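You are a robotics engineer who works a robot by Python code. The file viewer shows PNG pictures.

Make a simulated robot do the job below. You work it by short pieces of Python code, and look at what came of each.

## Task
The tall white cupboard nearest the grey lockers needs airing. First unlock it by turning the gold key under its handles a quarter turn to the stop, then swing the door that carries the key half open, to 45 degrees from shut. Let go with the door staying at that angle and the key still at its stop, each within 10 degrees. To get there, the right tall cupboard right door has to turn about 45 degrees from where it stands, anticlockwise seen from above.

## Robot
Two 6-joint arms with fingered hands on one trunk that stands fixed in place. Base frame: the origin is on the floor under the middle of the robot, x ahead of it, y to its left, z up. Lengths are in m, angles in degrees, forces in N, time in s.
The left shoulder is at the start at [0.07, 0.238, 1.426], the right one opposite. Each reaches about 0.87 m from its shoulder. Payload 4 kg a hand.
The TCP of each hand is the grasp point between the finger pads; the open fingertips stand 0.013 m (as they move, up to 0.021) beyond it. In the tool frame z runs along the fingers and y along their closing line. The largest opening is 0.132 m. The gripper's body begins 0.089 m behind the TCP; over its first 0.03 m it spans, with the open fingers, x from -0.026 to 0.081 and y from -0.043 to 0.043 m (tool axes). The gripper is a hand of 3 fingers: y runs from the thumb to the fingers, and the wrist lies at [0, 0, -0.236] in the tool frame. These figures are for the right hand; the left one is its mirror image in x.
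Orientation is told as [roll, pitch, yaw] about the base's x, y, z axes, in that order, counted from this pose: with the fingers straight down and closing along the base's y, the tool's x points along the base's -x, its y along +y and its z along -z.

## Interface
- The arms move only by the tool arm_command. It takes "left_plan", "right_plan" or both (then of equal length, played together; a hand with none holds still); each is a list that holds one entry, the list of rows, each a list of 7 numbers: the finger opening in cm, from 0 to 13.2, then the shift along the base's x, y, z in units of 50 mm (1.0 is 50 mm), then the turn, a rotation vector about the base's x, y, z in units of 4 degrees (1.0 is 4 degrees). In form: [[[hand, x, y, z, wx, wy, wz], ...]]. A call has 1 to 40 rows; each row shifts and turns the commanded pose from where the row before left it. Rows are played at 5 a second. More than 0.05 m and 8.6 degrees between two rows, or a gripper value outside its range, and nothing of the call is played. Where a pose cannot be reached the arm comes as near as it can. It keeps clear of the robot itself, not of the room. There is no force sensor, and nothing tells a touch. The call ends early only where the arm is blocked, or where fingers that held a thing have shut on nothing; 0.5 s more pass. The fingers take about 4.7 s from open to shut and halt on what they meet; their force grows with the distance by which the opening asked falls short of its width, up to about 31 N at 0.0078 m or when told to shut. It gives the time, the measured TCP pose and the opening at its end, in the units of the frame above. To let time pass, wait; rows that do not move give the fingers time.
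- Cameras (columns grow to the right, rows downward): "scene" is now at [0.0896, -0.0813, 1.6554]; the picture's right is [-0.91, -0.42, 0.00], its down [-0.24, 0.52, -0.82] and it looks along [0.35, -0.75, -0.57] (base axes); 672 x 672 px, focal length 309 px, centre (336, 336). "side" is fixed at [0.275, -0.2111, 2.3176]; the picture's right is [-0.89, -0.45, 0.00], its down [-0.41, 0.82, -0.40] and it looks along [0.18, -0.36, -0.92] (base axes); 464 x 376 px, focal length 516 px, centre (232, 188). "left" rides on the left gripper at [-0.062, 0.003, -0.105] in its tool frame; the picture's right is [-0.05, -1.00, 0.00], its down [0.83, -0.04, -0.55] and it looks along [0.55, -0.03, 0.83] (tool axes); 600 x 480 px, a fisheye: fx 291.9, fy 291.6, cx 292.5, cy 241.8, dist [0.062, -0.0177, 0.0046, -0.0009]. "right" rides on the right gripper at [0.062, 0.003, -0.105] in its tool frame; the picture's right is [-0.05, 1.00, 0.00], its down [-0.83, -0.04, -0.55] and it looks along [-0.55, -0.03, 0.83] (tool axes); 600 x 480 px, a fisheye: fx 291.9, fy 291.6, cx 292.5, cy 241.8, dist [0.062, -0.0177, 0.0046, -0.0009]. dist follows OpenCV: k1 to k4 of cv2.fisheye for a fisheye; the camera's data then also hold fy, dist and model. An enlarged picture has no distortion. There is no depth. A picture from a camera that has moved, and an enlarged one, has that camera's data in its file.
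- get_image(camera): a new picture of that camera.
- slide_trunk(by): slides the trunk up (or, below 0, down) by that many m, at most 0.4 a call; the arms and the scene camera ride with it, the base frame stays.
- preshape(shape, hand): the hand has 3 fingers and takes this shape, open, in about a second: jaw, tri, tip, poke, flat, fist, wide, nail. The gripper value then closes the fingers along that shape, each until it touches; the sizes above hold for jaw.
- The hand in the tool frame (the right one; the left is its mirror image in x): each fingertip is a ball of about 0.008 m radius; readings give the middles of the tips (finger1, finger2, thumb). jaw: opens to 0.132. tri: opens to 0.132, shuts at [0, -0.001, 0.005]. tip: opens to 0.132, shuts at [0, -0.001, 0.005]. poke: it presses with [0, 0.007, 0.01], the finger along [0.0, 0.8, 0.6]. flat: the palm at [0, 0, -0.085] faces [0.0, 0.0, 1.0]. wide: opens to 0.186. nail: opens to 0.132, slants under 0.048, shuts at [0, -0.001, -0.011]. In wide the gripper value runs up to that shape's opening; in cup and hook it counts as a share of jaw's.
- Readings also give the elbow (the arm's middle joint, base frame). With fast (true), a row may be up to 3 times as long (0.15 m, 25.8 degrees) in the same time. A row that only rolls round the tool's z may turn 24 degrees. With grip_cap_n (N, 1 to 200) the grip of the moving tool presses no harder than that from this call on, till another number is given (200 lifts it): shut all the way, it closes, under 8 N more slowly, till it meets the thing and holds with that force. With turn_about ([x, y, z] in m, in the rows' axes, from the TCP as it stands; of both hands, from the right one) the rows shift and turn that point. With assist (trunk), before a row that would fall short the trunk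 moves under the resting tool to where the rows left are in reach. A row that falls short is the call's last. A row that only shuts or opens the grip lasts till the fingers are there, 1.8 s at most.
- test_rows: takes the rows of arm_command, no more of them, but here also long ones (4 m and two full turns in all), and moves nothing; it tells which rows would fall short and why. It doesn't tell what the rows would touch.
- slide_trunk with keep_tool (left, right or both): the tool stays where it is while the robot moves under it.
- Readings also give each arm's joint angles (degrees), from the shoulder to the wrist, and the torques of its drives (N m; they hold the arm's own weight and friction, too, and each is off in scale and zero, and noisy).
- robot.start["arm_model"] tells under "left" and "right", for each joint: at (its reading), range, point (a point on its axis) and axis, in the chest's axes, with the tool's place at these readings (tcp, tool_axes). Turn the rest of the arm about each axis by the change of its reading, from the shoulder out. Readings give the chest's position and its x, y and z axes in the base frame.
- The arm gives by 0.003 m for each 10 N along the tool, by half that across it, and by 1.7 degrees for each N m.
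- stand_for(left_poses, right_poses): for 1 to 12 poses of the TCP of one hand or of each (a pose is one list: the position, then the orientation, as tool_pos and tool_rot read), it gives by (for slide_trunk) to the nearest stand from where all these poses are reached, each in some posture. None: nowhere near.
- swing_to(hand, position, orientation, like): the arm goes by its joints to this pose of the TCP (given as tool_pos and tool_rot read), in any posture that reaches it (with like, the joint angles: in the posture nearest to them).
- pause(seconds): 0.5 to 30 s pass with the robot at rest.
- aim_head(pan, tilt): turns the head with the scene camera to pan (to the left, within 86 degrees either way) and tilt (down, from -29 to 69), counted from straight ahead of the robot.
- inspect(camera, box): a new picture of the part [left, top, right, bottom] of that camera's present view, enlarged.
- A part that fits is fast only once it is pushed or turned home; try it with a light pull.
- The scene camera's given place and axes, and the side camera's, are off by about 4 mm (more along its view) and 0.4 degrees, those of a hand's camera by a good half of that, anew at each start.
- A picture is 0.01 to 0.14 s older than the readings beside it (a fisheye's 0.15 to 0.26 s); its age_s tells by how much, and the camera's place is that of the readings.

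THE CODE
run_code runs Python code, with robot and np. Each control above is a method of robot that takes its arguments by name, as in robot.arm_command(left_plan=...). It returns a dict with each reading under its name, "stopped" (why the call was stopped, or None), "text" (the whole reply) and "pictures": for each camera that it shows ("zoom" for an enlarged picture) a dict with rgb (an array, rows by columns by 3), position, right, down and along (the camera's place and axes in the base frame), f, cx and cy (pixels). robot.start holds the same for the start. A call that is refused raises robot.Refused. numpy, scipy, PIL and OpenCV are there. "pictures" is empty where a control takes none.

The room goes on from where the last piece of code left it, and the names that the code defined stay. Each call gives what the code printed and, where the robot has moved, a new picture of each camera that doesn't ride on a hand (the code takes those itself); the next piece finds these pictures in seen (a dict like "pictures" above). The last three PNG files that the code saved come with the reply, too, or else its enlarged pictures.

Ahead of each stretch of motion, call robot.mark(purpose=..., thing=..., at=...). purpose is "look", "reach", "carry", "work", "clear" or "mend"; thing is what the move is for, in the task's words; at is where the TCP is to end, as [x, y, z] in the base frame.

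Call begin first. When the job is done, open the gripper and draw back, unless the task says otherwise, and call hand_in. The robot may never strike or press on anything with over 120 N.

Request:
begin()

```text
The code runs in /workdir/runs/start0.
time_s: 0.0
left_tool_pos: [0.3137, 0.3253, 1.2908]
left_tool_rot: [0.0, 0.0, 0.0]
left_grip_width: 0.1319
left_shape: jaw
left_fingertips: [[-0.0121, 0.0747, 0.0046], [0.012, 0.073, 0.005], [-0.0005, -0.0751, 0.0037]]
left_joint angles: [12.1, 118.8, 0.0, 139.2, -61.4, 77.3, -47.1]
left_joint torques: [4.55, 7.86, -0.27, -3.29, -0.03, 0.13, -0.03]
left_elbow: [0.0652, 0.5179, 1.5842]
right_tool_pos: [0.337, -0.476, 1.4476]
right_tool_rot: [0.1, 0.1, 0.2]
right_grip_width: 0.1317
right_shape: jaw
right_fingertips: [[0.0121, 0.0738, 0.0048], [-0.0122, 0.0748, 0.0048], [0.0004, -0.0742, 0.0041]]
right_joint angles: [22.2, 120.5, 0.0, 103.5, -55.6, 104.9, 102.0]
right_joint torques: [4.2, 9.64, 0.16, -3.16, -0.01, 0.07, -0.04]
right_elbow: [0.0346, -0.5133, 1.5863]
trunk travel left (down, up): [-0.872, 0.068]
chest position: [0.0005, -0.001, 1.4255]
chest axes: [[1.0, -0.0002, -0.0012], [0.0002, 1.0, 0.0002], [0.0012, -0.0002, 1.0]]
head pan, tilt: [-65.0, 34.7]
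at 0 s; pictures: scene, side
```

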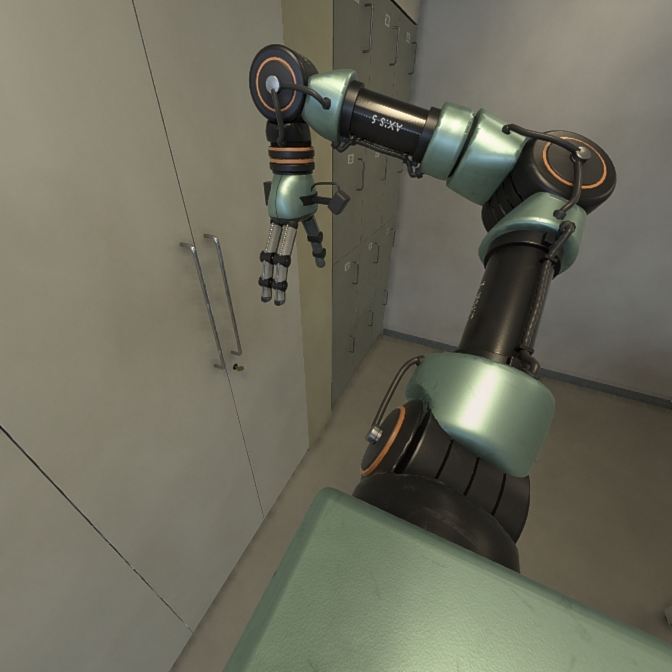

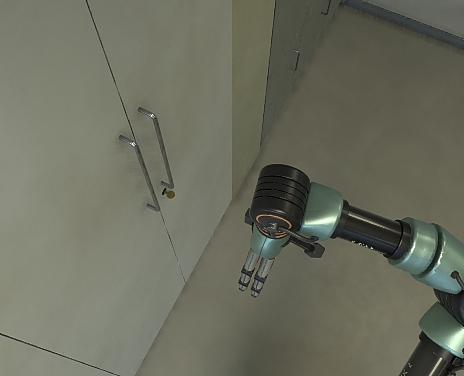

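```python
import numpy as np, json
from PIL import Image
s=robot.start
print(s.keys())
print(json.dumps(s['arm_model'],default=lambda a:np.array(a).tolist()))
for k,p in s['pictures'].items():
    print(k,{a:b for a,b in p.items() if a!='rgb'})
z1=robot.inspect(camera='scene',box=[195,320,275,400])
z2=robot.inspect(camera='side',box=[130,155,200,225])
for z in (z1,z2):
    print(z['text']); p=z['pictures']['zoom']; print(p['rgb'].shape,{a:b for a,b in p.items() if a!='rgb'})
Image.fromarray(z1['pictures']['zoom']['rgb']).save('a.png')
Image.fromarray(z2['pictures']['zoom']['rgb']).save('b.png')
```

```text
dict_keys(['stopped', 'text', 'time_s', 'left_tool_pos', 'left_tool_rot', 'left_grip_width', 'left_shape', 'left_fingertips', 'left_joint angles', 'left_joint torques', 'left_elbow', 'right_tool_pos', 'right_tool_rot', 'right_grip_width', 'right_shape', 'right_fingertips', 'right_joint angles', 'right_joint torques', 'right_elbow', 'trunk travel left (down, up)', 'chest position', 'chest axes', 'head pan, tilt', 'pictures', 'arm_model'])
{"left": {"at": [12.07, 118.82, 0.0, 139.24, -61.45, 77.25, -47.13], "range": [[-66.0, 170.0], [-23.0, 147.0], [0.0, 0.0], [2.0, 144.0], [-164.0, 164.0], [-115.0, 115.0], [-172.0, 172.0]], "point": [[0.0683, 0.1682, 0.0005], [0.0683, 0.238, 0.0005], [0.0586, 0.3223, 0.0458], [0.0651, 0.5189, 0.1578], [0.1575, 0.469, 0.1496], [0.3108, 0.3266, 0.1025], [0.3109, 0.3266, 0.0475]], "axis": [[0.0, -1.0, 0.0002], [0.9777, 0.0001, 0.2102], [0.0, 0.0, 0.0], [0.1842, 0.4819, -0.8567], [-0.7151, 0.6637, 0.2196], [0.6804, 0.7329, 0.0006], [-0.0012, 0.0003, 1.0]], "slides": [false, false, false, false, false, false, false], "tcp": [0.3111, 0.3266, -0.1339], "tool_axes": [[-1.0, 0.0, -0.0012], [0.0, 1.0, -0.0003], [0.0012, -0.0003, -1.0]]}, "right":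 {"at": [22.19, 120.5, 0.0, 103.47, -55.59, 104.9, 102.0], "range": [[-66.0, 170.0], [-23.0, 147.0], [0.0, 0.0], [2.0, 144.0], [-164.0, 164.0], [-115.0, 115.0], [-172.0, 172.0]], "point": [[0.0683, -0.1675, 0.0006], [0.0683, -0.2373, 0.0006], [0.0498, -0.3202, 0.0458], [0.0344, -0.5135, 0.1625], [0.1306, -0.5183, 0.205], [0.3333, -0.4752, 0.2605], [0.3334, -0.4752, 0.2055]], "axis": [[0.0, -1.0, 0.0002], [-0.9255, -0.0001, -0.3788], [0.0, 0.0, 0.0], [-0.3264, 0.5078, 0.7973], [0.9448, 0.2007, 0.2589], [-0.208, 0.9781, 0.0006], [0.0016, 0.001, -1.0]], "slides": [false, false, false, false, false, false, false], "tcp": [0.3337, -0.475, 0.0242], "tool_axes": [[-1.0, -0.0001, -0.0016], [-0.0001, 1.0, 0.001], [0.0016, 0.001, -1.0]]}}
scene {'position': array([ 0.0896, -0.0813,  1.6554]), 'right': array([-0.9066, -0.4219,  0.001 ]), 'down': array([-0.2408,  0.5157, -0.8222]), 'along': array([ 0.3464, -0.7457, -0.5692]), 'f': 308.6, 'cx': 336.0, 'cy': 336.0, 'age_s': 0.023}
right {'position': array([ 0.2746, -0.4724,  1.5527]), 'right': array([5.280e-02, 9.986e-01, 5.000e-04]), 'down': array([ 0.8306, -0.0442,  0.5551]), 'along': array([ 0.5544, -0.0289, -0.8318]), 'f': 291.9, 'cx': 292.5, 'cy': 241.8, 'fy': 291.6, 'dist': array([ 0.062 , -0.0177,  0.0046, -0.0009]), 'model': 'fisheye', 'age_s': 0.206}
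left {'position': array([0.3753, 0.3301, 1.3958]), 'right': array([ 5.150e-02, -9.987e-01, -9.000e-04]), 'down': array([-0.829 , -0.0433,  0.5576]), 'along': array([-0.5569, -0.028 , -0.8301]), 'f': 291.9, 'cx': 292.5, 'cy': 241.8, 'fy': 291.6, 'dist': array([ 0.062 , -0.0177,  0.0046, -0.0009]), 'model': 'fisheye', 'age_s': 0.189}
side {'position': array([ 0.275 , -0.2111,  2.3176]), 'right': array([-0.8915, -0.4529,  0.    ]), 'down': array([-0.4149,  0.8168, -0.4008]), 'along': array([ 0.1816, -0.3574, -0.9161]), 'f': 516.5, 'cx': 232.0, 'cy': 188.0, 'age_s': 0.016}
8.40 times; it has an f, cx and cy of its own
(672, 672, 3) {'position': array([ 0.0896, -0.0813,  1.6554]), 'right': array([-0.9066, -0.4219,  0.001 ]), 'down': array([-0.2408,  0.5157, -0.8222]), 'along': array([ 0.3464, -0.7457, -0.5692]), 'f': 2592.0, 'cx': 1184.4, 'cy': 134.4, 'age_s': 0.023}
5.37 times; it has an f, cx and cy of its own
(376, 464, 3) {'position': array([ 0.275 , -0.2111,  2.3176]), 'right': array([-0.8915, -0.4529,  0.    ]), 'down': array([-0.4149,  0.8168, -0.4008]), 'along': array([ 0.1816, -0.3574, -0.9161]), 'f': 2774.5, 'cx': 591.9, 'cy': 177.3, 'age_s': 0.016}
at 0 s; pictures: a.png, b.png
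```

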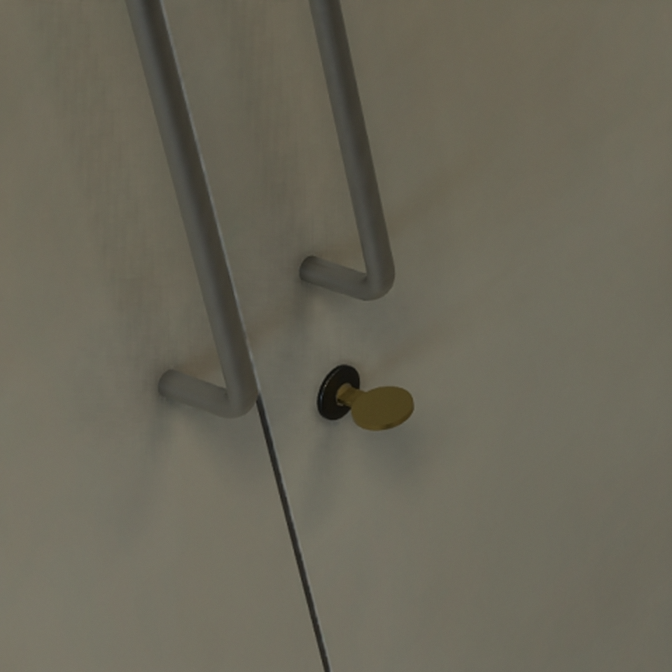

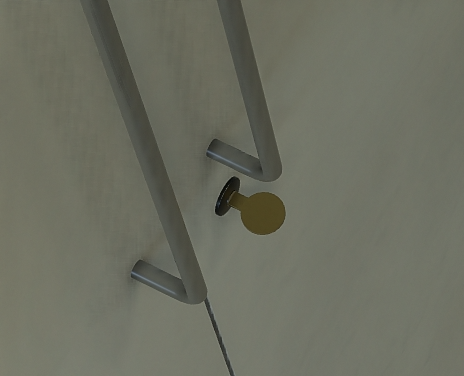

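```python
def ray(p,u,v):
    if p.get('model')=='fisheye':
        import cv2
        K=np.array([[p['f'],0,p['cx']],[0,p['fy'],p['cy']],[0,0,1]])
        x,y=cv2.fisheye.undistortPoints(np.array([[[u,v]]],float),K,np.array(p['dist']))[0,0]
    else:
        x=(u-p['cx'])/p['f']; y=(v-p['cy'])/p['f']
    d=x*np.array(p['right'])+y*np.array(p['down'])+np.array(p['along'])
    return np.array(p['position']),d/np.linalg.norm(d)
def tri(*rs):
    A=np.zeros((3,3));b=np.zeros(3)
    for o,d in rs:
        M=np.eye(3)-np.outer(d,d);A+=M;b+=M@o
    x=np.linalg.solve(A,b)
    return x,[float(np.linalg.norm(np.cross(x-o,d))) for o,d in rs]
def proj(p,X):
    d=np.array(X)-p['position']
    x,y,z=d@p['right'],d@p['down'],d@p['along']
    if p.get('model')=='fisheye':
        r=np.hypot(x,y);t=np.arctan2(r,z);k=p['dist']
        td=t*(1+k[0]*t**2+k[1]*t**4+k[2]*t**6+k[3]*t**8)
        return np.array([p['cx']+p['f']*td*x/r,p['cy']+p['fy']*td*y/r])
    return np.array([p['cx']+p['f']*x/z,p['cy']+p['f']*y/z])
def onz(r,z):
    o,d=r; return o+d*(z-o[2])/d[2]
np.set_printoptions(precision=4,suppress=True)
A=z1['pictures']['zoom'];B=z2['pictures']['zoom']
for n,a,b in [('bow',(382,407),(263,213)),('lock',(338,392),(227,196)),('Rh bottom root',(309,269),(213,149)),('Lh bottom root',(168,385),(137,269)),('Rh bottom corner',(380,284),(270,171)),('Lh corner',(241,402),(196,294))]:
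    print(n,tri(ray(A,*a),ray(B,*b)))
S=s['pictures']['scene'];D=s['pictures']['side']
for n,a,b in [('gap bottom',(263,518),(185,285)),('door R bottom',(309,448),(232,202)),('Rh top root',(206,235),(140,110)),('Lh top',(182,244),(121,138))]:
    print(n,tri(ray(S,*a),ray(D,*b)),onz(ray(S,*a),0),onz(ray(D,*b),0))
def zoom(cam,box,name=None):
    z=robot.inspect(camera=cam,box=list(map(int,box)))['pictures']['zoom']
    if name: Image.fromarray(z['rgb']).save(name)
    return z
C=zoom('scene',[160,210,330,380],'a.png')
E=zoom('scene',[230,380,380,530],'b.png')
Image.fromarray(s['pictures']['right']['rgb']).save('c.png')
```

```text
bow (array([ 0.6719, -0.6239,  1.0207]), [7.252006705589769e-05, 7.252006705572819e-05])
lock (array([ 0.6929, -0.624 ,  1.0203]), [0.00019882391140880722, 0.0001988239114089132])
Rh bottom root (array([ 0.6927, -0.6241,  1.0787]), [0.00023736745216289062, 0.0002373674521627209])
Lh bottom root (array([ 0.6938, -0.5531,  1.0777]), [0.00033383844167187175, 0.00033383844167210637])
Rh bottom corner (array([ 0.6612, -0.6257,  1.081 ]), [0.00025713228378799097, 0.0002571322837878846])
Lh corner (array([ 0.6609, -0.5536,  1.0817]), [0.00018443501482268907, 0.00018443501482298544])
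gap bottom (array([ 0.6743, -0.5606,  0.181 ]), [0.0016973877508146132, 0.0016973877508145718]) [ 0.7472 -0.6179  0.    ] [ 0.707  -0.5917  0.    ]
door R bottom (array([ 0.6787, -0.997 ,  0.137 ]), [0.004066029823686688, 0.00406602982368656]) [ 0.7351 -1.0765 -0.    ] [ 0.7009 -1.0493  0.    ]
Rh top root (array([ 0.6907, -0.6269,  1.4321]), [0.00226873678723341, 0.0022687367872332343]) [ 4.5355 -4.1396  0.    ] [ 1.3668 -1.2948  0.    ]
Lh top (array([ 0.6914, -0.5551,  1.4314]), [0.0018537183867033636, 0.0018537183867034781]) [ 4.5297 -3.5947  0.    ] [ 1.367 -1.107  0.   ]
at 0 s; pictures: a.png, b.png, c.png
```

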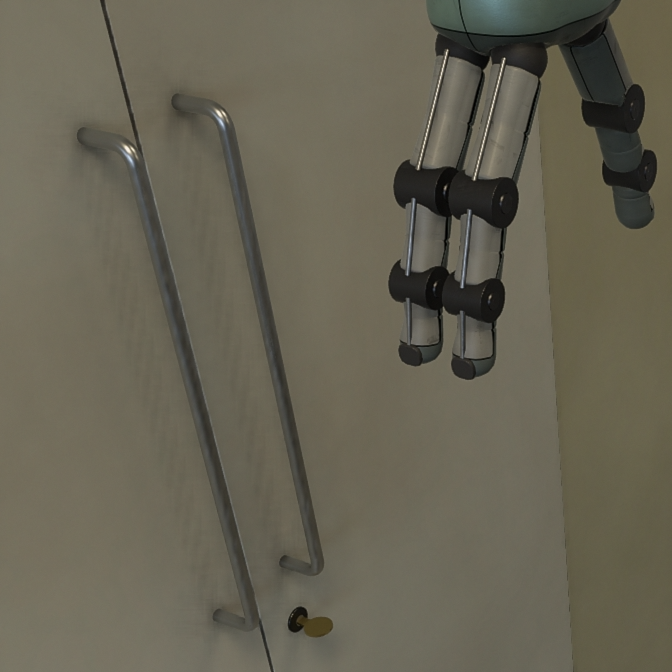

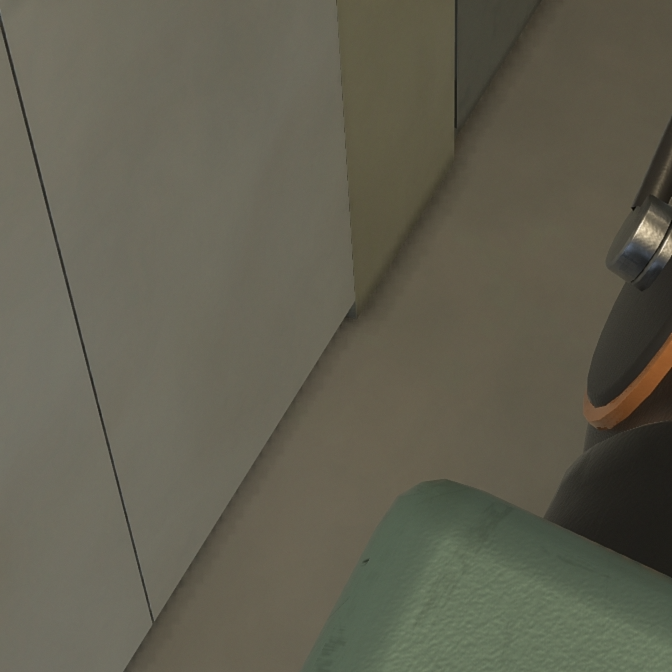

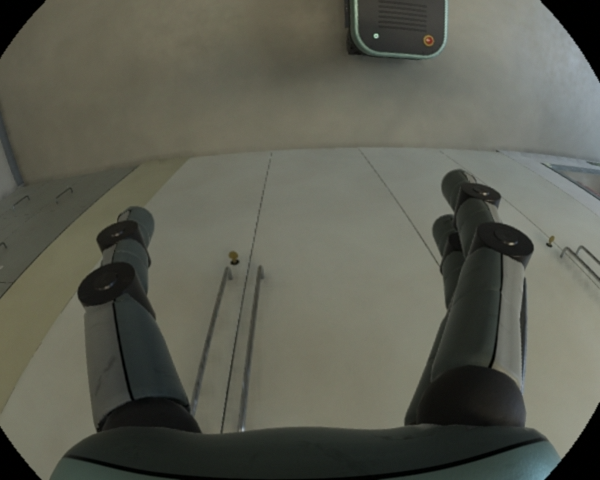

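```python
def onx(r,x):
    o,d=r; return o+d*(x-o[0])/d[0]
print('gap',onx(ray(E,153,622),0.694),onx(ray(E,2,20),0.694),onx(ray(C,103,2),0.694))
print('hinge edge',onx(ray(E,355,301),0.694),onx(ray(E,337,5),0.694),onx(ray(C,540,130),0.694),onx(ray(C,573,660),0.694))
F=zoom('side',[160,150,320,300],'a.png')
G=zoom('side',[100,0,300,162],'b.png')
H=zoom('right',[200,220,280,300],'c.png')
from scipy.spatial.transform import Rotation as Rot
from scipy.optimize import least_squares
M=s['arm_model']['right']
def fk(q,full=False):
    R=np.eye(3);t=np.zeros(3);pts=[]
    for i in range(7):
        p=np.array(M['point'][i]);a=np.array(M['axis'][i])
        pts.append(R@p+t)
        if np.linalg.norm(a)<.5: continue
        Ri=Rot.from_rotvec(a/np.linalg.norm(a)*np.radians(q[i]-M['at'][i])).as_matrix()
        t=t+R@(p-Ri@p);R=R@Ri
    P=R@np.array(M['tcp'])+t;T=R@np.array(M['tool_axes']).T
    return (P,T,pts) if full else (P,T)
idx=[0,1,3,4,5,6]
lo=np.array(M['range'])[idx,0];hi=np.array(M['range'])[idx,1]
def ik(P,T,q0,cz):
    Pc=np.array(P)-np.array([0.0005,-0.001,cz])
    def f(x):
        q=np.zeros(7);q[idx]=x;p,t=fk(q)
        return np.r_[(p-Pc)*5,Rot.from_matrix(t@T.T).as_rotvec()]
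    r=least_squares(f,np.clip(np.array(q0,float)[idx],lo+.01,hi-.01),bounds=(lo,hi))
    q=np.zeros(7);q[idx]=r.x
    return q,np.linalg.norm(r.fun)
R0=np.diag([-1.,1,-1])
def rpy2T(r): return Rot.from_euler('xyz',r,degrees=True).as_matrix()@R0
def T2rpy(T): return Rot.from_matrix(T@R0.T).as_euler('xyz',degrees=True)
def Rx(a): return Rot.from_euler('x',a,degrees=True).as_matrix()
def Ry(a): return Rot.from_euler('y',a,degrees=True).as_matrix()
def Rz(a): return Rot.from_euler('z',a,degrees=True).as_matrix()
Tf=Ry(-90)@R0
print(Tf)
q0=np.array(s['right_joint angles'])
rng=np.random.default_rng(0)
for cz in (1.25,1.15):
  for roll in (-180,-90,0,90):
    sols=[]
    for k in range(14):
        qq=q0.copy()
        if k: qq[idx]=rng.uniform(lo,hi)
        q,e=ik([0.67,-0.624,1.02],Rx(roll)@Tf,qq,cz)
        if e<1e-3 and not any(np.abs(q-x).max()<2 for x in sols): sols.append(q)
    for q in sols: print(cz,roll,q.round(0),fk(q,True)[2][3]+[0,0,cz])
```

```text
gap [ 0.694  -0.5794  0.1159] [ 0.694  -0.5896  0.9729] [ 0.694  -0.5939  1.4947]
hinge edge [ 0.694  -1.0163  0.1089] [ 0.694  -1.0267  0.6178] [ 0.694  -1.0391  1.2924] [ 0.694  -1.0272  0.6445]
[[-0.  0.  1.]
 [ 0.  1.  0.]
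 [-1.  0. -0.]]
1.25 -180 [ 15.  50.   0.  61. -32.  22. 170.] [ 0.1513 -0.4843  1.0615]
1.25 -180 [ 15.  50.   0.  61. 148. -22. -10.] [ 0.1513 -0.4842  1.0615]
1.25 -90 [  15.   50.    0.   61.  -32.   22. -100.] [ 0.1513 -0.4843  1.0615]
1.25 -90 [ 15.  50.   0.  61. 148. -22.  80.] [ 0.1513 -0.4842  1.0615]
1.25 0 [ 15.  50.   0.  61. -32.  22. -10.] [ 0.1514 -0.4843  1.0615]
1.25 90 [ 15.  50.   0.  61. -32.  22.  80.] [ 0.1513 -0.4843  1.0615]
1.25 90 [  15.   50.    0.   61.  148.  -22. -100.] [ 0.1513 -0.4842  1.0615]
1.15 -180 [  14.   61.    0.   73.  -51.   16. -160.] [ 0.1347 -0.5175  1.0066]
1.15 -180 [ 14.  61.   0.  73. 129. -16.  20.] [ 0.1347 -0.5175  1.0066]
1.15 -180 [-53. 119.   0.  73. -74. -47. -69.] [ 0.211  -0.5175  1.2198]
1.15 -90 [ 14.  61.   0.  73. 129. -16. 110.] [ 0.1347 -0.5175  1.0066]
1.15 -90 [ 14.  61.   0.  73. -51.  16. -70.] [ 0.1347 -0.5175  1.0066]
1.15 0 [ 14.  61.   0.  73. -51.  16.  20.] [ 0.1347 -0.5175  1.0066]
1.15 0 [  14.   61.    0.   73.  129.  -16. -160.] [ 0.1347 -0.5175  1.0066]
1.15 90 [ 14.  61.   0.  73. -51.  16. 110.] [ 0.1347 -0.5175  1.0066]
1.15 90 [ 14.  61.   0.  73. 129. -16. -70.] [ 0.1347 -0.5175  1.0066]
1.15 90 [ -53.  119.    0.   73.  -74.  -47. -159.] [ 0.211  -0.5175  1.2198]
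at 0 s; pictures: a.png, b.png, c.png
```

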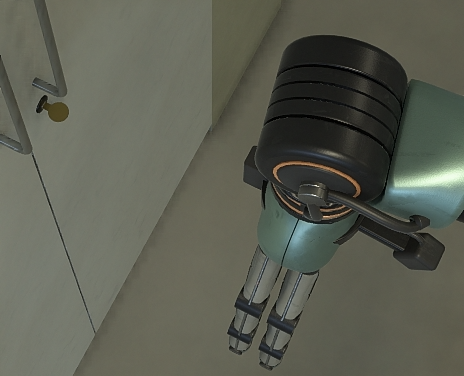

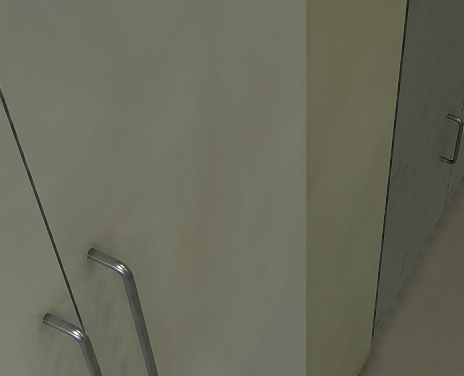

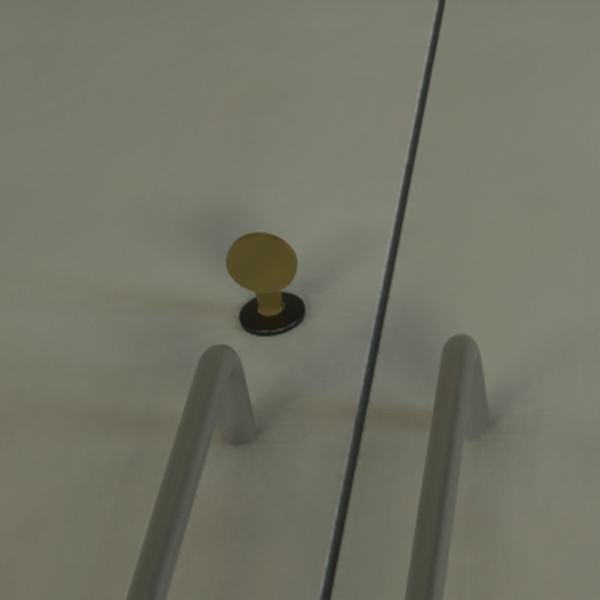

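```python
Image.fromarray(s['pictures']['left']['rgb']).save('a.png')
for n,a,b,h in [('bow',(382,407),(263,213),(262,263)),('lock',(338,392),(227,196),(272,313)),('Rh root',(309,269),(213,149),(238,432))]:
    print(n,tri(ray(A,*a),ray(B,*b),ray(H,*h)))
hinge=np.array([0.70,-1.03,0])
def hp(a,z): return hinge+Rz(a)@(np.array([0.661,-0.625,z])-hinge)
for cz in (1.28,1.2,1.15):
    q,e=ik([0.67,-0.624,1.02],Tf,[15,50,0,61,-32,22,0],cz);print('cz',cz,'key',q.round(0),round(e,3))
    q,e=ik([0.60,-0.624,1.02],Tf,q,cz);print('  pre',q.round(0),round(e,3))
    for z,y0,y1 in ((1.14,0,20),(1.14,-20,15),(1.14,-25,20)):
        qq=q
        print('  z,yaws',z,y0,y1)
        for a in (0,15,30,45):
            qq,e=ik(hp(a,z),Rz(y0+(y1-y0)*a/45)@Tf,qq,cz);print('     ',a,qq.round(0),round(e,3))
        T=Rz(y1)@Tf
        qq,e=ik(hp(45,z)-0.08*T[:,2],T,qq,cz);print('      back',qq.round(0),round(e,3))
```

```text
bow (array([ 0.6733, -0.6289,  1.012 ]), [0.004796039505500273, 0.002534857808488306, 0.006156712341276859])
lock (array([ 0.6947, -0.6292,  1.011 ]), [0.005002968698055209, 0.0027200611756411103, 0.006371346508888436])
Rh root (array([ 0.6949, -0.6297,  1.0694]), [0.005044443488859375, 0.002868996725741016, 0.006250567116988442])
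cz 1.28 key [ 17.  47.   0.  55. -30.  26. -17.] 0.0
  pre [ -6.  59.   0.  72.  13.  22. -43.] 0.0
  z,yaws 1.14 0 20
      0 [ 10.  62.   0.  74. -40.  14.  11.] 0.0
      15 [-31.  90.   0.  69.  51.  45. -47.] 0.119
      30 [-42.  90.   0.  48.  44.  74. -32.] 0.156
      45 [ -6.  78.   0.  20.   1.  91. -13.] 0.0
      back [-19.  79.   0.  11.  14. 100. -14.] 0.059
  z,yaws 1.14 -20 15
      0 [  9.  57.   0.  88. -11. -19. -23.] 0.0
      15 [-34.  90.   0.  83. -87. -40.  92.] 0.207
      30 [ -46.   90.    0.   53. -125.  -70.  139.] 0.267
      45 [ -58.   90.    0.   32. -125.  -88.  153.] 0.036
      back [ -66.   86.    0.   25. -120.  -98.  156.] 0.011
  z,yaws 1.14 -25 20
      0 [ 11.  54.   0.  89. -15. -26. -24.] 0.0
      15 [-34.  90.   0.  85. -81. -41.  85.] 0.209
      30 [ -45.   90.    0.   52. -127.  -71.  141.] 0.25
      45 [ -21.   81.    0.   25. -164.  -88.  163.] 0.01
      back [ -21.   79.    0.   12. -164. -100.  165.] 0.059
cz 1.2 key [ 14.  56.   0.  68. -40.  18.   3.] 0.0
  pre [-20.  80.   0.  82.  61.  22. -70.] 0.0
  z,yaws 1.14 0 20
      0 [ 13.  70.   0.  79. -61.  14.  40.] 0.0
      15 [-16.  90.   0.  63.  26.  45. -23.] 0.224
      30 [-22.  90.   0.  40.  23.  77. -15.] 0.243
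      45 [-32.  90.   0.  21.  30.  93. -11.] 0.04
      back [-53.  88.   0.  11.  50. 104. -10.] 0.018
  z,yaws 1.14 -20 15
      0 [ 13.  65.   0.  92.   6. -26. -34.] 0.0
      15 [ -22.   90.    0.   78. -101.  -33.  105.] 0.355
      30 [ -25.   90.    0.   42. -150.  -72.  161.] 0.371
      45 [ -34.   90.    0.   22. -148.  -92.  168.] 0.105
      back [ -31.   86.    0.    8. -151. -103.  172.] 0.069
  z,yaws 1.14 -25 20
      0 [ 16.  60.   0.  94.   1. -33. -34.] 0.0
      15 [-22.  90.   0.  82. -87. -33.  90.] 0.36
      30 [ -24.   90.    0.   42. -152.  -73.  162.] 0.35
      45 [ -32.   90.    0.   21. -150.  -93.  169.] 0.04
      back [ -53.   88.    0.   11. -131. -104.  170.] 0.018
cz 1.15 key [ 14.  61.   0.  73. -51.  16.  20.] 0.0
  pre [-25.  90.   0.  82.  73.  28. -71.] 0.074
  z,yaws 1.14 0 20
      0 [-21. 107.   0.  80.  81.  21. -62.] 0.0
      15 [-3. 90.  0. 61.  5. 45. -4.] 0.25
      30 [-4. 90.  0. 38.  4. 77. -3.] 0.263
      45 [-6. 90.  0. 18.  6. 94. -2.] 0.053
      back [-29.  90.   0.   4.  29. 106.  -2.] 0.013
  z,yaws 1.14 -20 15
      0 [ -22.  113.    0.   93.  159.   33. -132.] 0.0
      15 [ -6.  90.   0.  71.  25.  23. -24.] 0.407
      30 [-5. 90.  0. 38.  6. 72. -3.] 0.396
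      45 [-7. 90.  0. 18.  7. 92. -2.] 0.12
      back [-66.  91.   0.   3.  65. 106.  -2.] 0.074
  z,yaws 1.14 -25 20
      0 [ -26.  117.    0.   94.  164.   39. -132.] 0.021
      15 [ -8.  90.   0.  76.  49.  18. -48.] 0.419
      30 [-5. 90.  0. 38.  5. 73. -3.] 0.374
      45 [-6. 90.  0. 18.  6. 94. -2.] 0.053
      back [-29.  90.   0.   4.  29. 106.  -2.] 0.013
at 0 s; pictures: a.png
```

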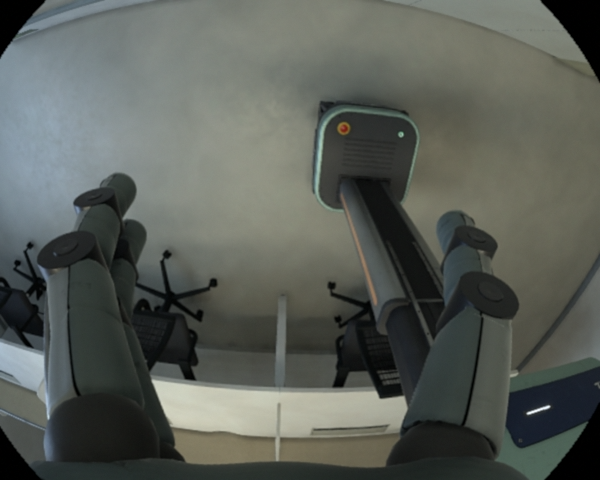

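```python
def marg(P,T,cz):
    w=np.array(P)-0.236*T[:,2]
    return round(np.linalg.norm(w-[0.069,-0.56,cz])-0.317,3), round(0.639-np.linalg.norm(w-[0.069,-0.238,cz]),3)
for cz in (1.31,1.33,1.35):
    P=[0.67,-0.627,1.016]
    q,e=ik(P,Tf,[15,50,0,61,-32,22,0],cz);print('cz',cz,'key',q.round(0),round(e,3),marg(P,Tf,cz))
    for x in (0.62,0.58,0.55):
        P=[x,-0.627,1.016]
        q,e=ik(P,Tf,q,cz);print('  pre',x,q.round(0),round(e,3),marg(P,Tf,cz))
    z=1.125
    P=[0.62,-0.627,z]
    q,e=ik(P,Tf,q,cz);print('  preh',q.round(0),round(e,3),marg(P,Tf,cz))
    qq=q
    for a,y in ((0,0),(7,5),(15,10),(22,12),(30,12),(38,12),(45,11)):
        T=Rz(y)@Tf
        qq,e=ik(hp(a,z),T,qq,cz);print('     ',a,qq.round(0),round(e,3),marg(hp(a,z),T,cz))
    for d in ([-0.04,-0.008,0],[-0.09,0.0,-0.02]):
        P=hp(45,z)+d
        qq,e=ik(P,T,qq,cz);print('      back',qq.round(0),round(e,3),marg(P,T,cz))
cz=1.33
q1,e=ik([0.57,-0.627,1.016],Rx(90)@Tf,[0,50,0,61,10,22,50],cz)
print(q1)
for u in np.linspace(0,1,11):
    P,T=fk(q0+(q1-q0)*u);print(round(u,1),P+[0,0,cz],T[:,2])
print(T2rpy(Rx(90)@Tf))
```

```text
cz 1.31 key [ 21.  44.   0.  46. -28.  32. -24.] 0.0 (np.float64(0.156), np.float64(0.03))
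  pre 0.62 [  5.  50.   0.  60.  -8.  27. -32.] 0.0 (np.float64(0.119), np.float64(0.058))
  pre 0.58 [ -8.  57.   0.  68.  15.  27. -47.] 0.0 (np.float64(0.091), np.float64(0.079))
  pre 0.55 [-18.  62.   0.  73.  34.  29. -59.] 0.0 (np.float64(0.072), np.float64(0.093))
  preh [ -6.  68.   0.  77.  20.  15. -41.] 0.0 (np.float64(0.054), np.float64(0.105))
      0 [ 11.  57.   0.  69. -32.  17.  -2.] 0.0 (np.float64(0.089), np.float64(0.082))
      7 [ -5.  69.   0.  72.   6.  24. -27.] 0.0 (np.float64(0.054), np.float64(0.09))
      15 [-36.  90.   0.  71.  54.  46. -50.] 0.007 (np.float64(0.025), np.float64(0.088))
      22 [-42.  90.   0.  62.  51.  59. -45.] 0.065 (np.float64(0.006), np.float64(0.082))
      30 [-50.  90.   0.  54.  54.  71. -42.] 0.095 (np.float64(-0.007), np.float64(0.072))
      38 [-58.  90.   0.  46.  58.  80. -38.] 0.07 (np.float64(-0.003), np.float64(0.05))
      45 [-65.  90.   0.  40.  64.  84. -36.] 0.019 (np.float64(0.01), np.float64(0.026))
      back [-66.  87.   0.  36.  62.  89. -34.] 0.023 (np.float64(0.009), np.float64(0.023))
      back [-66.  81.   0.  36.  59.  93. -36.] 0.033 (np.float64(0.011), np.float64(0.025))
cz 1.33 key [ 24.  42.   0.  39. -28.  36. -28.] 0.0 (np.float64(0.169), np.float64(0.02))
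  pre 0.62 [  7.  48.   0.  55. -11.  30. -33.] 0.0 (np.float64(0.133), np.float64(0.048))
  pre 0.58 [ -5.  53.   0.  64.   8.  29. -44.] 0.0 (np.float64(0.106), np.float64(0.068))
  pre 0.55 [-14.  58.   0.  69.  24.  31. -54.] 0.0 (np.float64(0.087), np.float64(0.082))
  preh [ -4.  64.   0.  75.  11.  17. -36.] 0.0 (np.float64(0.065), np.float64(0.098))
      0 [ 11.  55.   0.  67. -30.  19.  -7.] 0.0 (np.float64(0.099), np.float64(0.075))
      7 [ -2.  65.   0.  70.  -0.  26. -25.] 0.0 (np.float64(0.064), np.float64(0.083))
      15 [-21.  78.   0.  69.  29.  40. -40.] 0.0 (np.float64(0.036), np.float64(0.081))
      22 [-44.  90.   0.  64.  54.  58. -48.] 0.025 (np.float64(0.018), np.float64(0.075))
      30 [-52.  90.   0.  56.  56.  70. -45.] 0.056 (np.float64(0.006), np.float64(0.066))
      38 [-60.  90.   0.  48.  60.  78. -41.] 0.033 (np.float64(0.009), np.float64(0.044))
      45 [-45.  82.   0.  39.  42.  78. -33.] 0.0 (np.float64(0.022), np.float64(0.02))
      back [-55.  82.   0.  37.  50.  84. -34.] 0.0 (np.float64(0.02), np.float64(0.016))
      back [-65.  80.   0.  38.  57.  90. -38.] 0.0 (np.float64(0.024), np.float64(0.019))
cz 1.35 key [ 28.  40.   0.  30. -28.  41. -32.] 0.0 (np.float64(0.182), np.float64(0.01))
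  pre 0.62 [ 10.  45.   0.  50. -13.  34. -34.] 0.0 (np.float64(0.147), np.float64(0.037))
  pre 0.58 [ -2.  50.   0.  59.   3.  32. -42.] 0.0 (np.float64(0.121), np.float64(0.057))
  pre 0.55 [-11.  54.   0.  65.  16.  32. -51.] 0.0 (np.float64(0.103), np.float64(0.071))
  preh [ -2.  61.   0.  72.   5.  19. -33.] 0.0 (np.float64(0.076), np.float64(0.09))
      0 [ 12.  53.   0.  64. -28.  21. -12.] 0.0 (np.float64(0.109), np.float64(0.067))
      7 [ -0.  62.   0.  67.  -5.  28. -24.] 0.0 (np.float64(0.076), np.float64(0.075))
      15 [-15.  71.   0.  66.  17.  40. -34.] 0.0 (np.float64(0.048), np.float64(0.073))
      22 [-33.  81.   0.  64.  38.  52. -43.] 0.0 (np.float64(0.03), np.float64(0.068))
      30 [-54.  90.   0.  58.  59.  68. -48.] 0.014 (np.float64(0.019), np.float64(0.058))
      38 [-51.  85.   0.  50.  50.  73. -41.] 0.0 (np.float64(0.022), np.float64(0.036))
      45 [-27.  74.   0.  33.  23.  77. -28.] 0.0 (np.float64(0.035), np.float64(0.013))
      back [-34.  75.   0.  30.  29.  83. -28.] 0.0 (np.float64(0.033), np.float64(0.009))
      back [-45.  73.   0.  32.  38.  88. -33.] 0.0 (np.float64(0.038), np.float64(0.011))
[-8.0569 54.736   0.     66.0401 13.4201 29.2621 42.7356]
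0.0 [ 0.3337 -0.4749  1.3542] [ 0.0015  0.0007 -1.    ]
0.1 [ 0.3752 -0.4452  1.3313] [ 0.0842  0.2675 -0.9599]
0.2 [ 0.4147 -0.4198  1.3188] [ 0.1683  0.5091 -0.8441]
0.3 [ 0.4531 -0.4047  1.3134] [ 0.2626  0.6968 -0.6675]
0.4 [ 0.4909 -0.4038  1.3098] [ 0.3728  0.8088 -0.4547]
0.5 [ 0.527  -0.4191  1.3014] [ 0.4994  0.8333 -0.2371]
0.6 [ 0.5591 -0.4498  1.2817] [ 0.6364  0.7699 -0.0472]
0.7 [ 0.5838 -0.4923  1.245 ] [0.7717 0.6302 0.086 ]
0.8 [ 0.5965 -0.5408  1.1882] [0.8889 0.4356 0.1418]
0.9 [ 0.593  -0.588   1.1109] [0.9702 0.215  0.1116]
1.0 [ 0.5695 -0.626   1.016 ] [ 1. -0. -0.]
[ 90.   0. -90.]
at 0 s; pictures: none, as the robot has not moved
```

```python
cz=1.33
TA=Rx(90)@Tf
corn=np.array([[x,y,z] for x in(-.028,.028) for y in(-.084,.084) for z in(0.013,-0.06)]+[[.09,0,-0.09]])
for xe in (0.52,0.54):
    q1,e=ik([xe,-0.627,1.016],TA,[0,50,0,61,10,22,50],cz)
    print(xe,q1.round(1),e)
    for u in np.linspace(0,1,11):
        P,T,pts=fk(q0+(q1-q0)*u,True);W=P+corn@T.T+[0,0,cz]
        print('  ',round(u,1),P+[0,0,cz],W[W[:,0].argmax()])
print(robot.stand_for(right_poses=[[0.53,-0.627,1.016,90,0,-90],[0.672,-0.627,1.016,90,0,-90]])['text'])
print(rpy2T([90,0,-90]),TA,T2rpy(TA), rpy2T(T2rpy(TA)))
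```

```text
0.52 [-24.2  62.8   0.   73.9  40.   34.4  25.9] 3.8287340036625645e-11
   0.0 [ 0.3337 -0.4749  1.3542] [ 0.3617 -0.5589  1.3411]
   0.1 [ 0.3679 -0.4336  1.326 ] [ 0.4087 -0.5055  1.2917]
   0.2 [ 0.3995 -0.3971  1.3109] [ 0.4491 -0.4529  1.2616]
   0.3 [ 0.4314 -0.3727  1.3056] [ 0.4868 -0.4127  1.2479]
   0.4 [ 0.465  -0.3655  1.3038] [ 0.5243 -0.3933  1.2428]
   0.5 [ 0.4996 -0.3782  1.2977] [ 0.5609 -0.3993  1.236 ]
   0.6 [ 0.5319 -0.4102  1.2796] [ 0.5925 -0.4301  1.2168]
   0.7 [ 0.5563 -0.4579  1.2434] [ 0.6125 -0.4806  1.1775]
   0.8 [ 0.5664 -0.5151  1.1862] [ 0.6132 -0.5419  1.1147]
   0.9 [ 0.5557 -0.574   1.1088] [ 0.5878 -0.6033  1.0306]
   1.0 [ 0.5195 -0.626   1.016 ] [ 0.5325 -0.654   0.932 ]
0.54 [-17.5  59.4   0.   71.   29.6  31.5  32.4] 8.082112780687617e-15
   0.0 [ 0.3337 -0.4749  1.3542] [ 0.3617 -0.5589  1.3411]
   0.1 [ 0.3711 -0.4379  1.3281] [ 0.4111 -0.5108  1.2951]
   0.2 [ 0.4061 -0.4056  1.3141] [ 0.4549 -0.464   1.267 ]
   0.3 [ 0.4409 -0.3845  1.3088] [ 0.4956 -0.4288  1.2536]
   0.4 [ 0.4762 -0.3797  1.3064] [ 0.5349 -0.413   1.2476]
   0.5 [ 0.5114 -0.3934  1.2997] [ 0.5718 -0.4205  1.2394]
   0.6 [ 0.5435 -0.425   1.2811] [ 0.6028 -0.4506  1.2192]
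   0.7 [ 0.5679 -0.4709  1.2449] [ 0.6225 -0.4981  1.1794]
   0.8 [ 0.5788 -0.525   1.1879] [ 0.6241 -0.5548  1.1167]
   0.9 [ 0.5708 -0.5794  1.1102] [ 0.602  -0.6102  1.0322]
   1.0 [ 0.5395 -0.626   1.016 ] [ 0.5525 -0.654   0.932 ]
by: None
[[-0.  0.  1.]
 [ 1.  0.  0.]
 [ 0.  1. -0.]] [[-0.  0.  1.]
 [ 1.  0.  0.]
 [-0.  1. -0.]] [ 90.   0. -90.] [[-0.  0.  1.]
 [ 1.  0.  0.]
 [ 0.  1. -0.]]
at 0 s; pictures: scene, side
```

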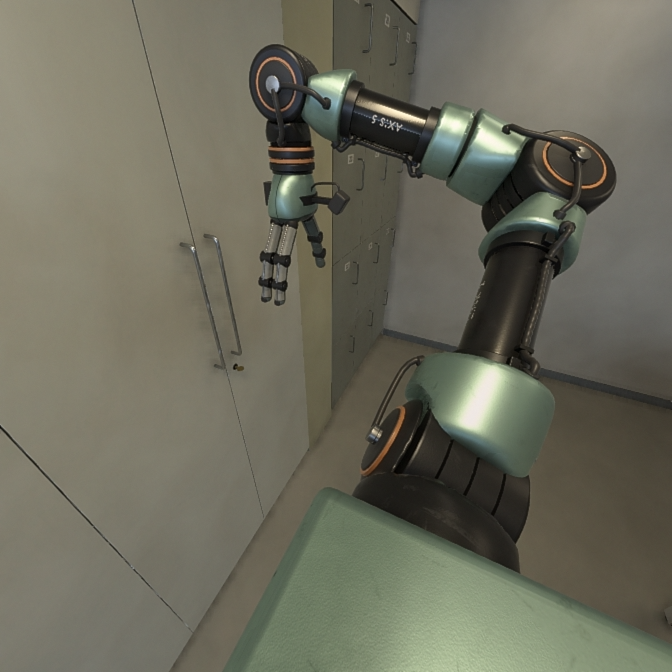

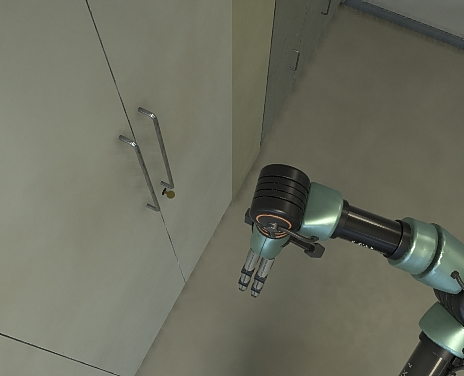

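```python
for P in ([0.53,-0.627,1.016],[0.6,-0.627,1.016],[0.672,-0.627,1.016]):
    for o in ([90,0,-90],[0,-90,0],[-90,0,90],[0,-80,0]):
        try: print(P,o,robot.stand_for(right_poses=[P+o])['text'])
        except robot.Refused as e: print(P,o,'ref',e)
P0=np.array(s['right_tool_pos']);T0=rpy2T(s['right_tool_rot'])
for P in ([0.53,-0.627,1.016],[0.53,-0.627,1.11],[0.672,-0.627,1.11],[0.672,-0.627,1.016]):
    row=[13.2,*((np.array(P)-P0)/0.05),*(Rot.from_matrix(TA@T0.T).as_rotvec(degrees=True)/4)]
    print(P,robot.test_rows(right_plan=[[list(map(float,row))]])['text'])
```

```text
[0.53, -0.627, 1.016] [90, 0, -90] by: -0.1
[0.53, -0.627, 1.016] [0, -90, 0] by: -0.1
[0.53, -0.627, 1.016] [-90, 0, 90] by: -0.1
[0.53, -0.627, 1.016] [0, -80, 0] by: -0.1
[0.6, -0.627, 1.016] [90, 0, -90] by: -0.2
[0.6, -0.627, 1.016] [0, -90, 0] by: -0.2
[0.6, -0.627, 1.016] [-90, 0, 90] by: -0.2
[0.6, -0.627, 1.016] [0, -80, 0] by: -0.2
[0.672, -0.627, 1.016] [90, 0, -90] by: -0.4
[0.672, -0.627, 1.016] [0, -90, 0] by: -0.4
[0.672, -0.627, 1.016] [-90, 0, 90] by: -0.4
[0.672, -0.627, 1.016] [0, -80, 0] by: -0.3
[0.53, -0.627, 1.016] right hand would fall short: row 1 (row 1: joint 5 at its end (1 is at the shoulder); short by 0.461 m and 112.0 degrees; another posture of the arm reaches the last pose; with assist the robot looks for a place from which the rows are in reach)
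right fingertips at the last pose, as now bent (base frame): [[0.533, -0.615, 1.092], [0.533, -0.639, 1.092], [0.532, -0.626, 0.943]]
[0.53, -0.627, 1.11] right hand would fall short: row 1 (row 1: joint 5 at its end (1 is at the shoulder); short by 0.382 m and 110.0 degrees; another posture of the arm reaches the last pose; with assist the robot looks for a place from which the rows are in reach)
right fingertips at the last pose, as now bent (base frame): [[0.533, -0.615, 1.186], [0.533, -0.639, 1.186], [0.532, -0.626, 1.037]]
[0.672, -0.627, 1.11] right hand would fall short: row 1 (row 1: joint 5 at its end (1 is at the shoulder); short by 0.438 m and 106.0 degrees; another posture of the arm reaches the last pose; with assist the robot looks for a place from which the rows are in reach)
right fingertips at the last pose, as now bent (base frame): [[0.675, -0.615, 1.186], [0.675, -0.639, 1.186], [0.674, -0.626, 1.037]]
[0.672, -0.627, 1.016] right hand would fall short: row 1 (row 1: joint 5 at its end (1 is at the shoulder); short by 0.51 m and 108.0 degrees; the last pose is in reach with the trunk moved by -0.15 m; with assist the robot looks for a place from which the rows are in reach)
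right fingertips at the last pose, as now bent (base frame): [[0.675, -0.615, 1.092], [0.675, -0.639, 1.092], [0.674, -0.626, 0.943]]
at 0 s; pictures: scene, side
```

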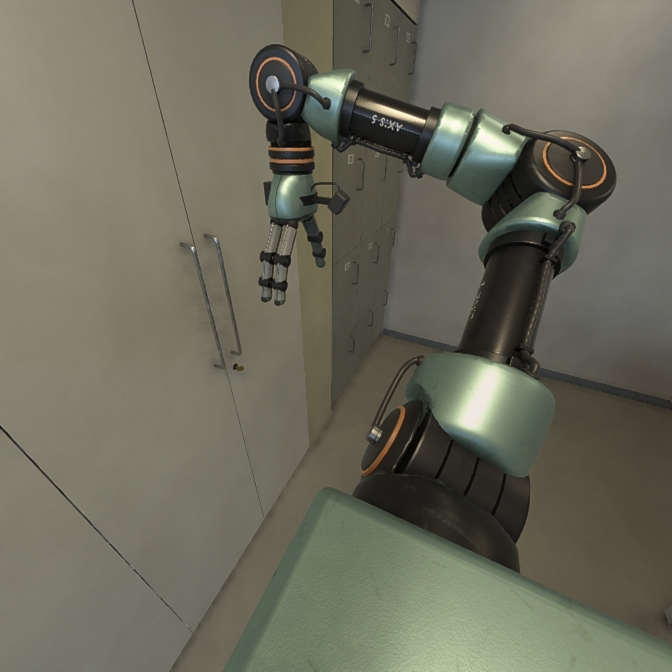

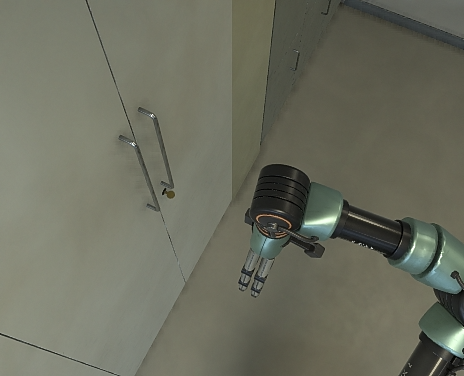

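```python
cz=1.4255-0.14
q1,e=ik([0.54,-0.627,1.016],TA,[0,50,0,61,10,22,50],cz)
mx=0
for u in np.linspace(0,1,21):
    P,T=fk(q0+(q1-q0)*u);mx=max(mx,(P+corn@T.T)[:,0].max())
print(q1,e,mx)
assert e<1e-3 and mx<0.632
robot.mark(purpose='reach',thing='gold key',at=[0.672,-0.627,1.016])
r=robot.slide_trunk(by=-0.14);print(r['text'])
S1=zoom('scene',[180,280,270,370],'a.png')
H1=robot.get_image(camera='right')['pictures']['right']
r=robot.swing_to(hand='right',position=[0.54,-0.627,1.016],orientation=[90,0,-90],like=[float(x) for x in q1]);print(r['text'])
H2=robot.get_image(camera='right')['pictures']['right'];Image.fromarray(H2['rgb']).save('b.png')
```

```text
[-27.9963  71.6754   0.      79.1338  55.011   32.8648  19.2782] 3.1220074016468015e-12 0.6240149673009708
time_s: 2.3
left_tool_pos: [0.3124, 0.3274, 1.1497]
left_tool_rot: [0.0, 0.0, 0.0]
left_grip_width: 0.1319
left_shape: jaw
left_fingertips: [[-0.0121, 0.0747, 0.0046], [0.012, 0.073, 0.005], [-0.0005, -0.0751, 0.0037]]
left_joint angles: [12.0, 118.4, 0.0, 139.2, -61.7, 77.6, -47.0]
left_joint torques: [4.24, 7.58, -0.23, -3.33, -0.13, 0.07, 0.02]
left_elbow: [0.0668, 0.5179, 1.4404]
right_tool_pos: [0.3368, -0.4748, 1.308]
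right_tool_rot: [0.1, 0.2, 0.2]
right_grip_width: 0.1317
right_shape: jaw
right_fingertips: [[0.0121, 0.0738, 0.0048], [-0.0122, 0.0748, 0.0048], [0.0004, -0.0742, 0.0041]]
right_joint angles: [22.2, 120.5, 0.0, 103.5, -55.6, 104.9, 102.1]
right_joint torques: [3.67, 9.52, 0.06, -2.49, -0.1, 0.04, -0.01]
right_elbow: [0.0347, -0.513, 1.4474]
trunk travel left (down, up): [-0.732, 0.208]
chest position: [0.0014, -0.0004, 1.2863]
chest axes: [[1.0, 0.0, -0.0011], [0.0, 1.0, 0.0001], [0.0011, -0.0001, 1.0]]
head pan, tilt: [-65.0, 34.7]
time_s: 6.4
left_tool_pos: [0.315, 0.3253, 1.1511]
left_tool_rot: [0.1, 0.0, 0.0]
left_grip_width: 0.1319
left_shape: jaw
left_fingertips: [[-0.0121, 0.0747, 0.0046], [0.012, 0.073, 0.005], [-0.0005, -0.0751, 0.0037]]
left_joint angles: [12.0, 119.3, 0.0, 139.2, -61.1, 76.9, -47.4]
left_joint torques: [4.89, 7.7, -0.2, -3.44, -0.08, 0.11, 0.0]
left_elbow: [0.0677, 0.5195, 1.4452]
right_tool_pos: [0.5401, -0.6271, 1.0162]
right_tool_rot: [90.2, 0.1, -89.9]
right_grip_width: 0.1318
right_shape: jaw
right_fingertips: [[0.0121, 0.0738, 0.0048], [-0.0122, 0.0748, 0.0048], [0.0004, -0.0742, 0.0041]]
right_joint angles: [-29.3, 72.7, 0.0, 79.5, 57.1, 34.0, 18.3]
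right_joint torques: [4.41, 11.9, 0.34, 1.51, 0.18, 0.9, -0.08]
right_elbow: [0.0479, -0.5448, 1.19]
trunk travel left (down, up): [-0.732, 0.208]
chest position: [0.0021, -0.0008, 1.2854]
chest axes: [[1.0, 0.0, -0.0012], [0.0, 1.0, 0.0006], [0.0012, -0.0006, 1.0]]
head pan, tilt: [-65.0, 34.7]
at 6 s; pictures: scene, side, a.png, b.png
```

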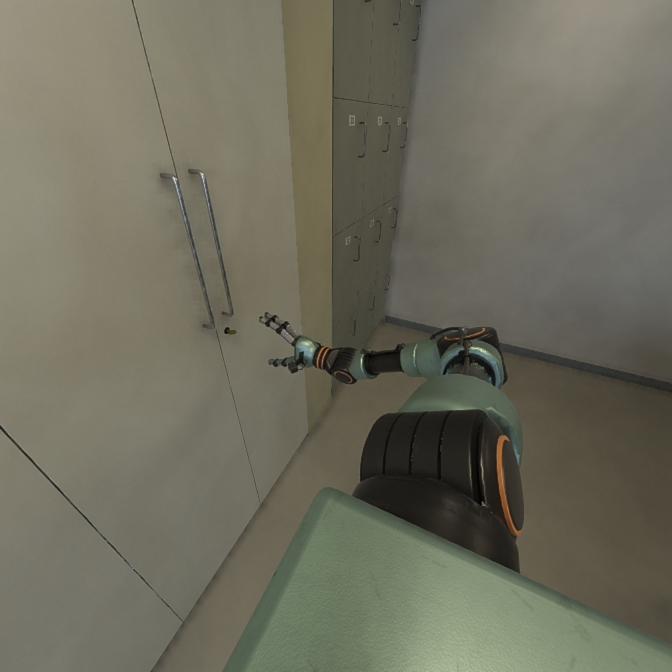

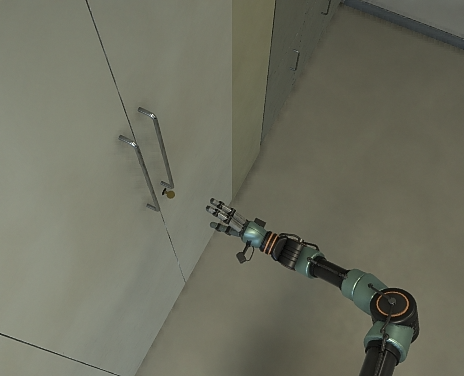

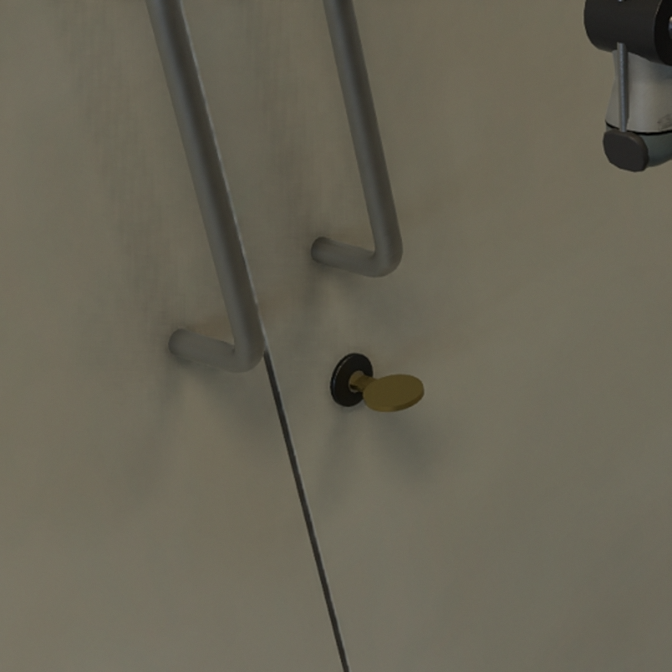

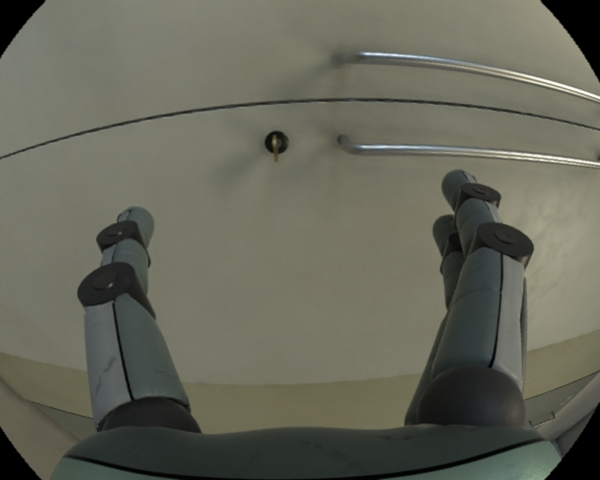

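```python
K2=zoom('right',[235,90,325,180],'a.png')
S2=zoom('scene',[200,295,312,385],'b.png')
D2=zoom('side',[150,170,250,251],'c.png')
r2=r
def tips(r):
    T=rpy2T(r['right_tool_rot']);return np.array(r['right_tool_pos'])+np.array(r['right_fingertips'])@T.T
for p,n in ((S2,'scene'),(D2,'side'),(H2,'hand')):
    print(n,[proj(p,t) for t in tips(r)])
print({a:b for a,b in K2.items() if a!='rgb'})
```

```text
scene [array([379.7139, 229.9337]), array([412.3551, 201.4096]), array([435.257 , 479.3886])]
side [array([276.1409, 174.7756]), array([296.5905, 137.6307]), array([294.9006, 248.3344])]
hand [array([455.3762, 194.7723]), array([446.1408, 240.0117]), array([136.4154, 232.366 ])]
{'position': array([ 0.435 , -0.5634,  1.0197]), 'right': array([-0.0031, -0.0539,  0.9985]), 'down': array([-0.5539, -0.8312, -0.0466]), 'along': array([ 0.8325, -0.5532, -0.0273]), 'f': 1689.2, 'cx': 379.8, 'cy': 962.1, 'age_s': 0.194}
at 6 s; pictures: a.png, b.png, c.png
```

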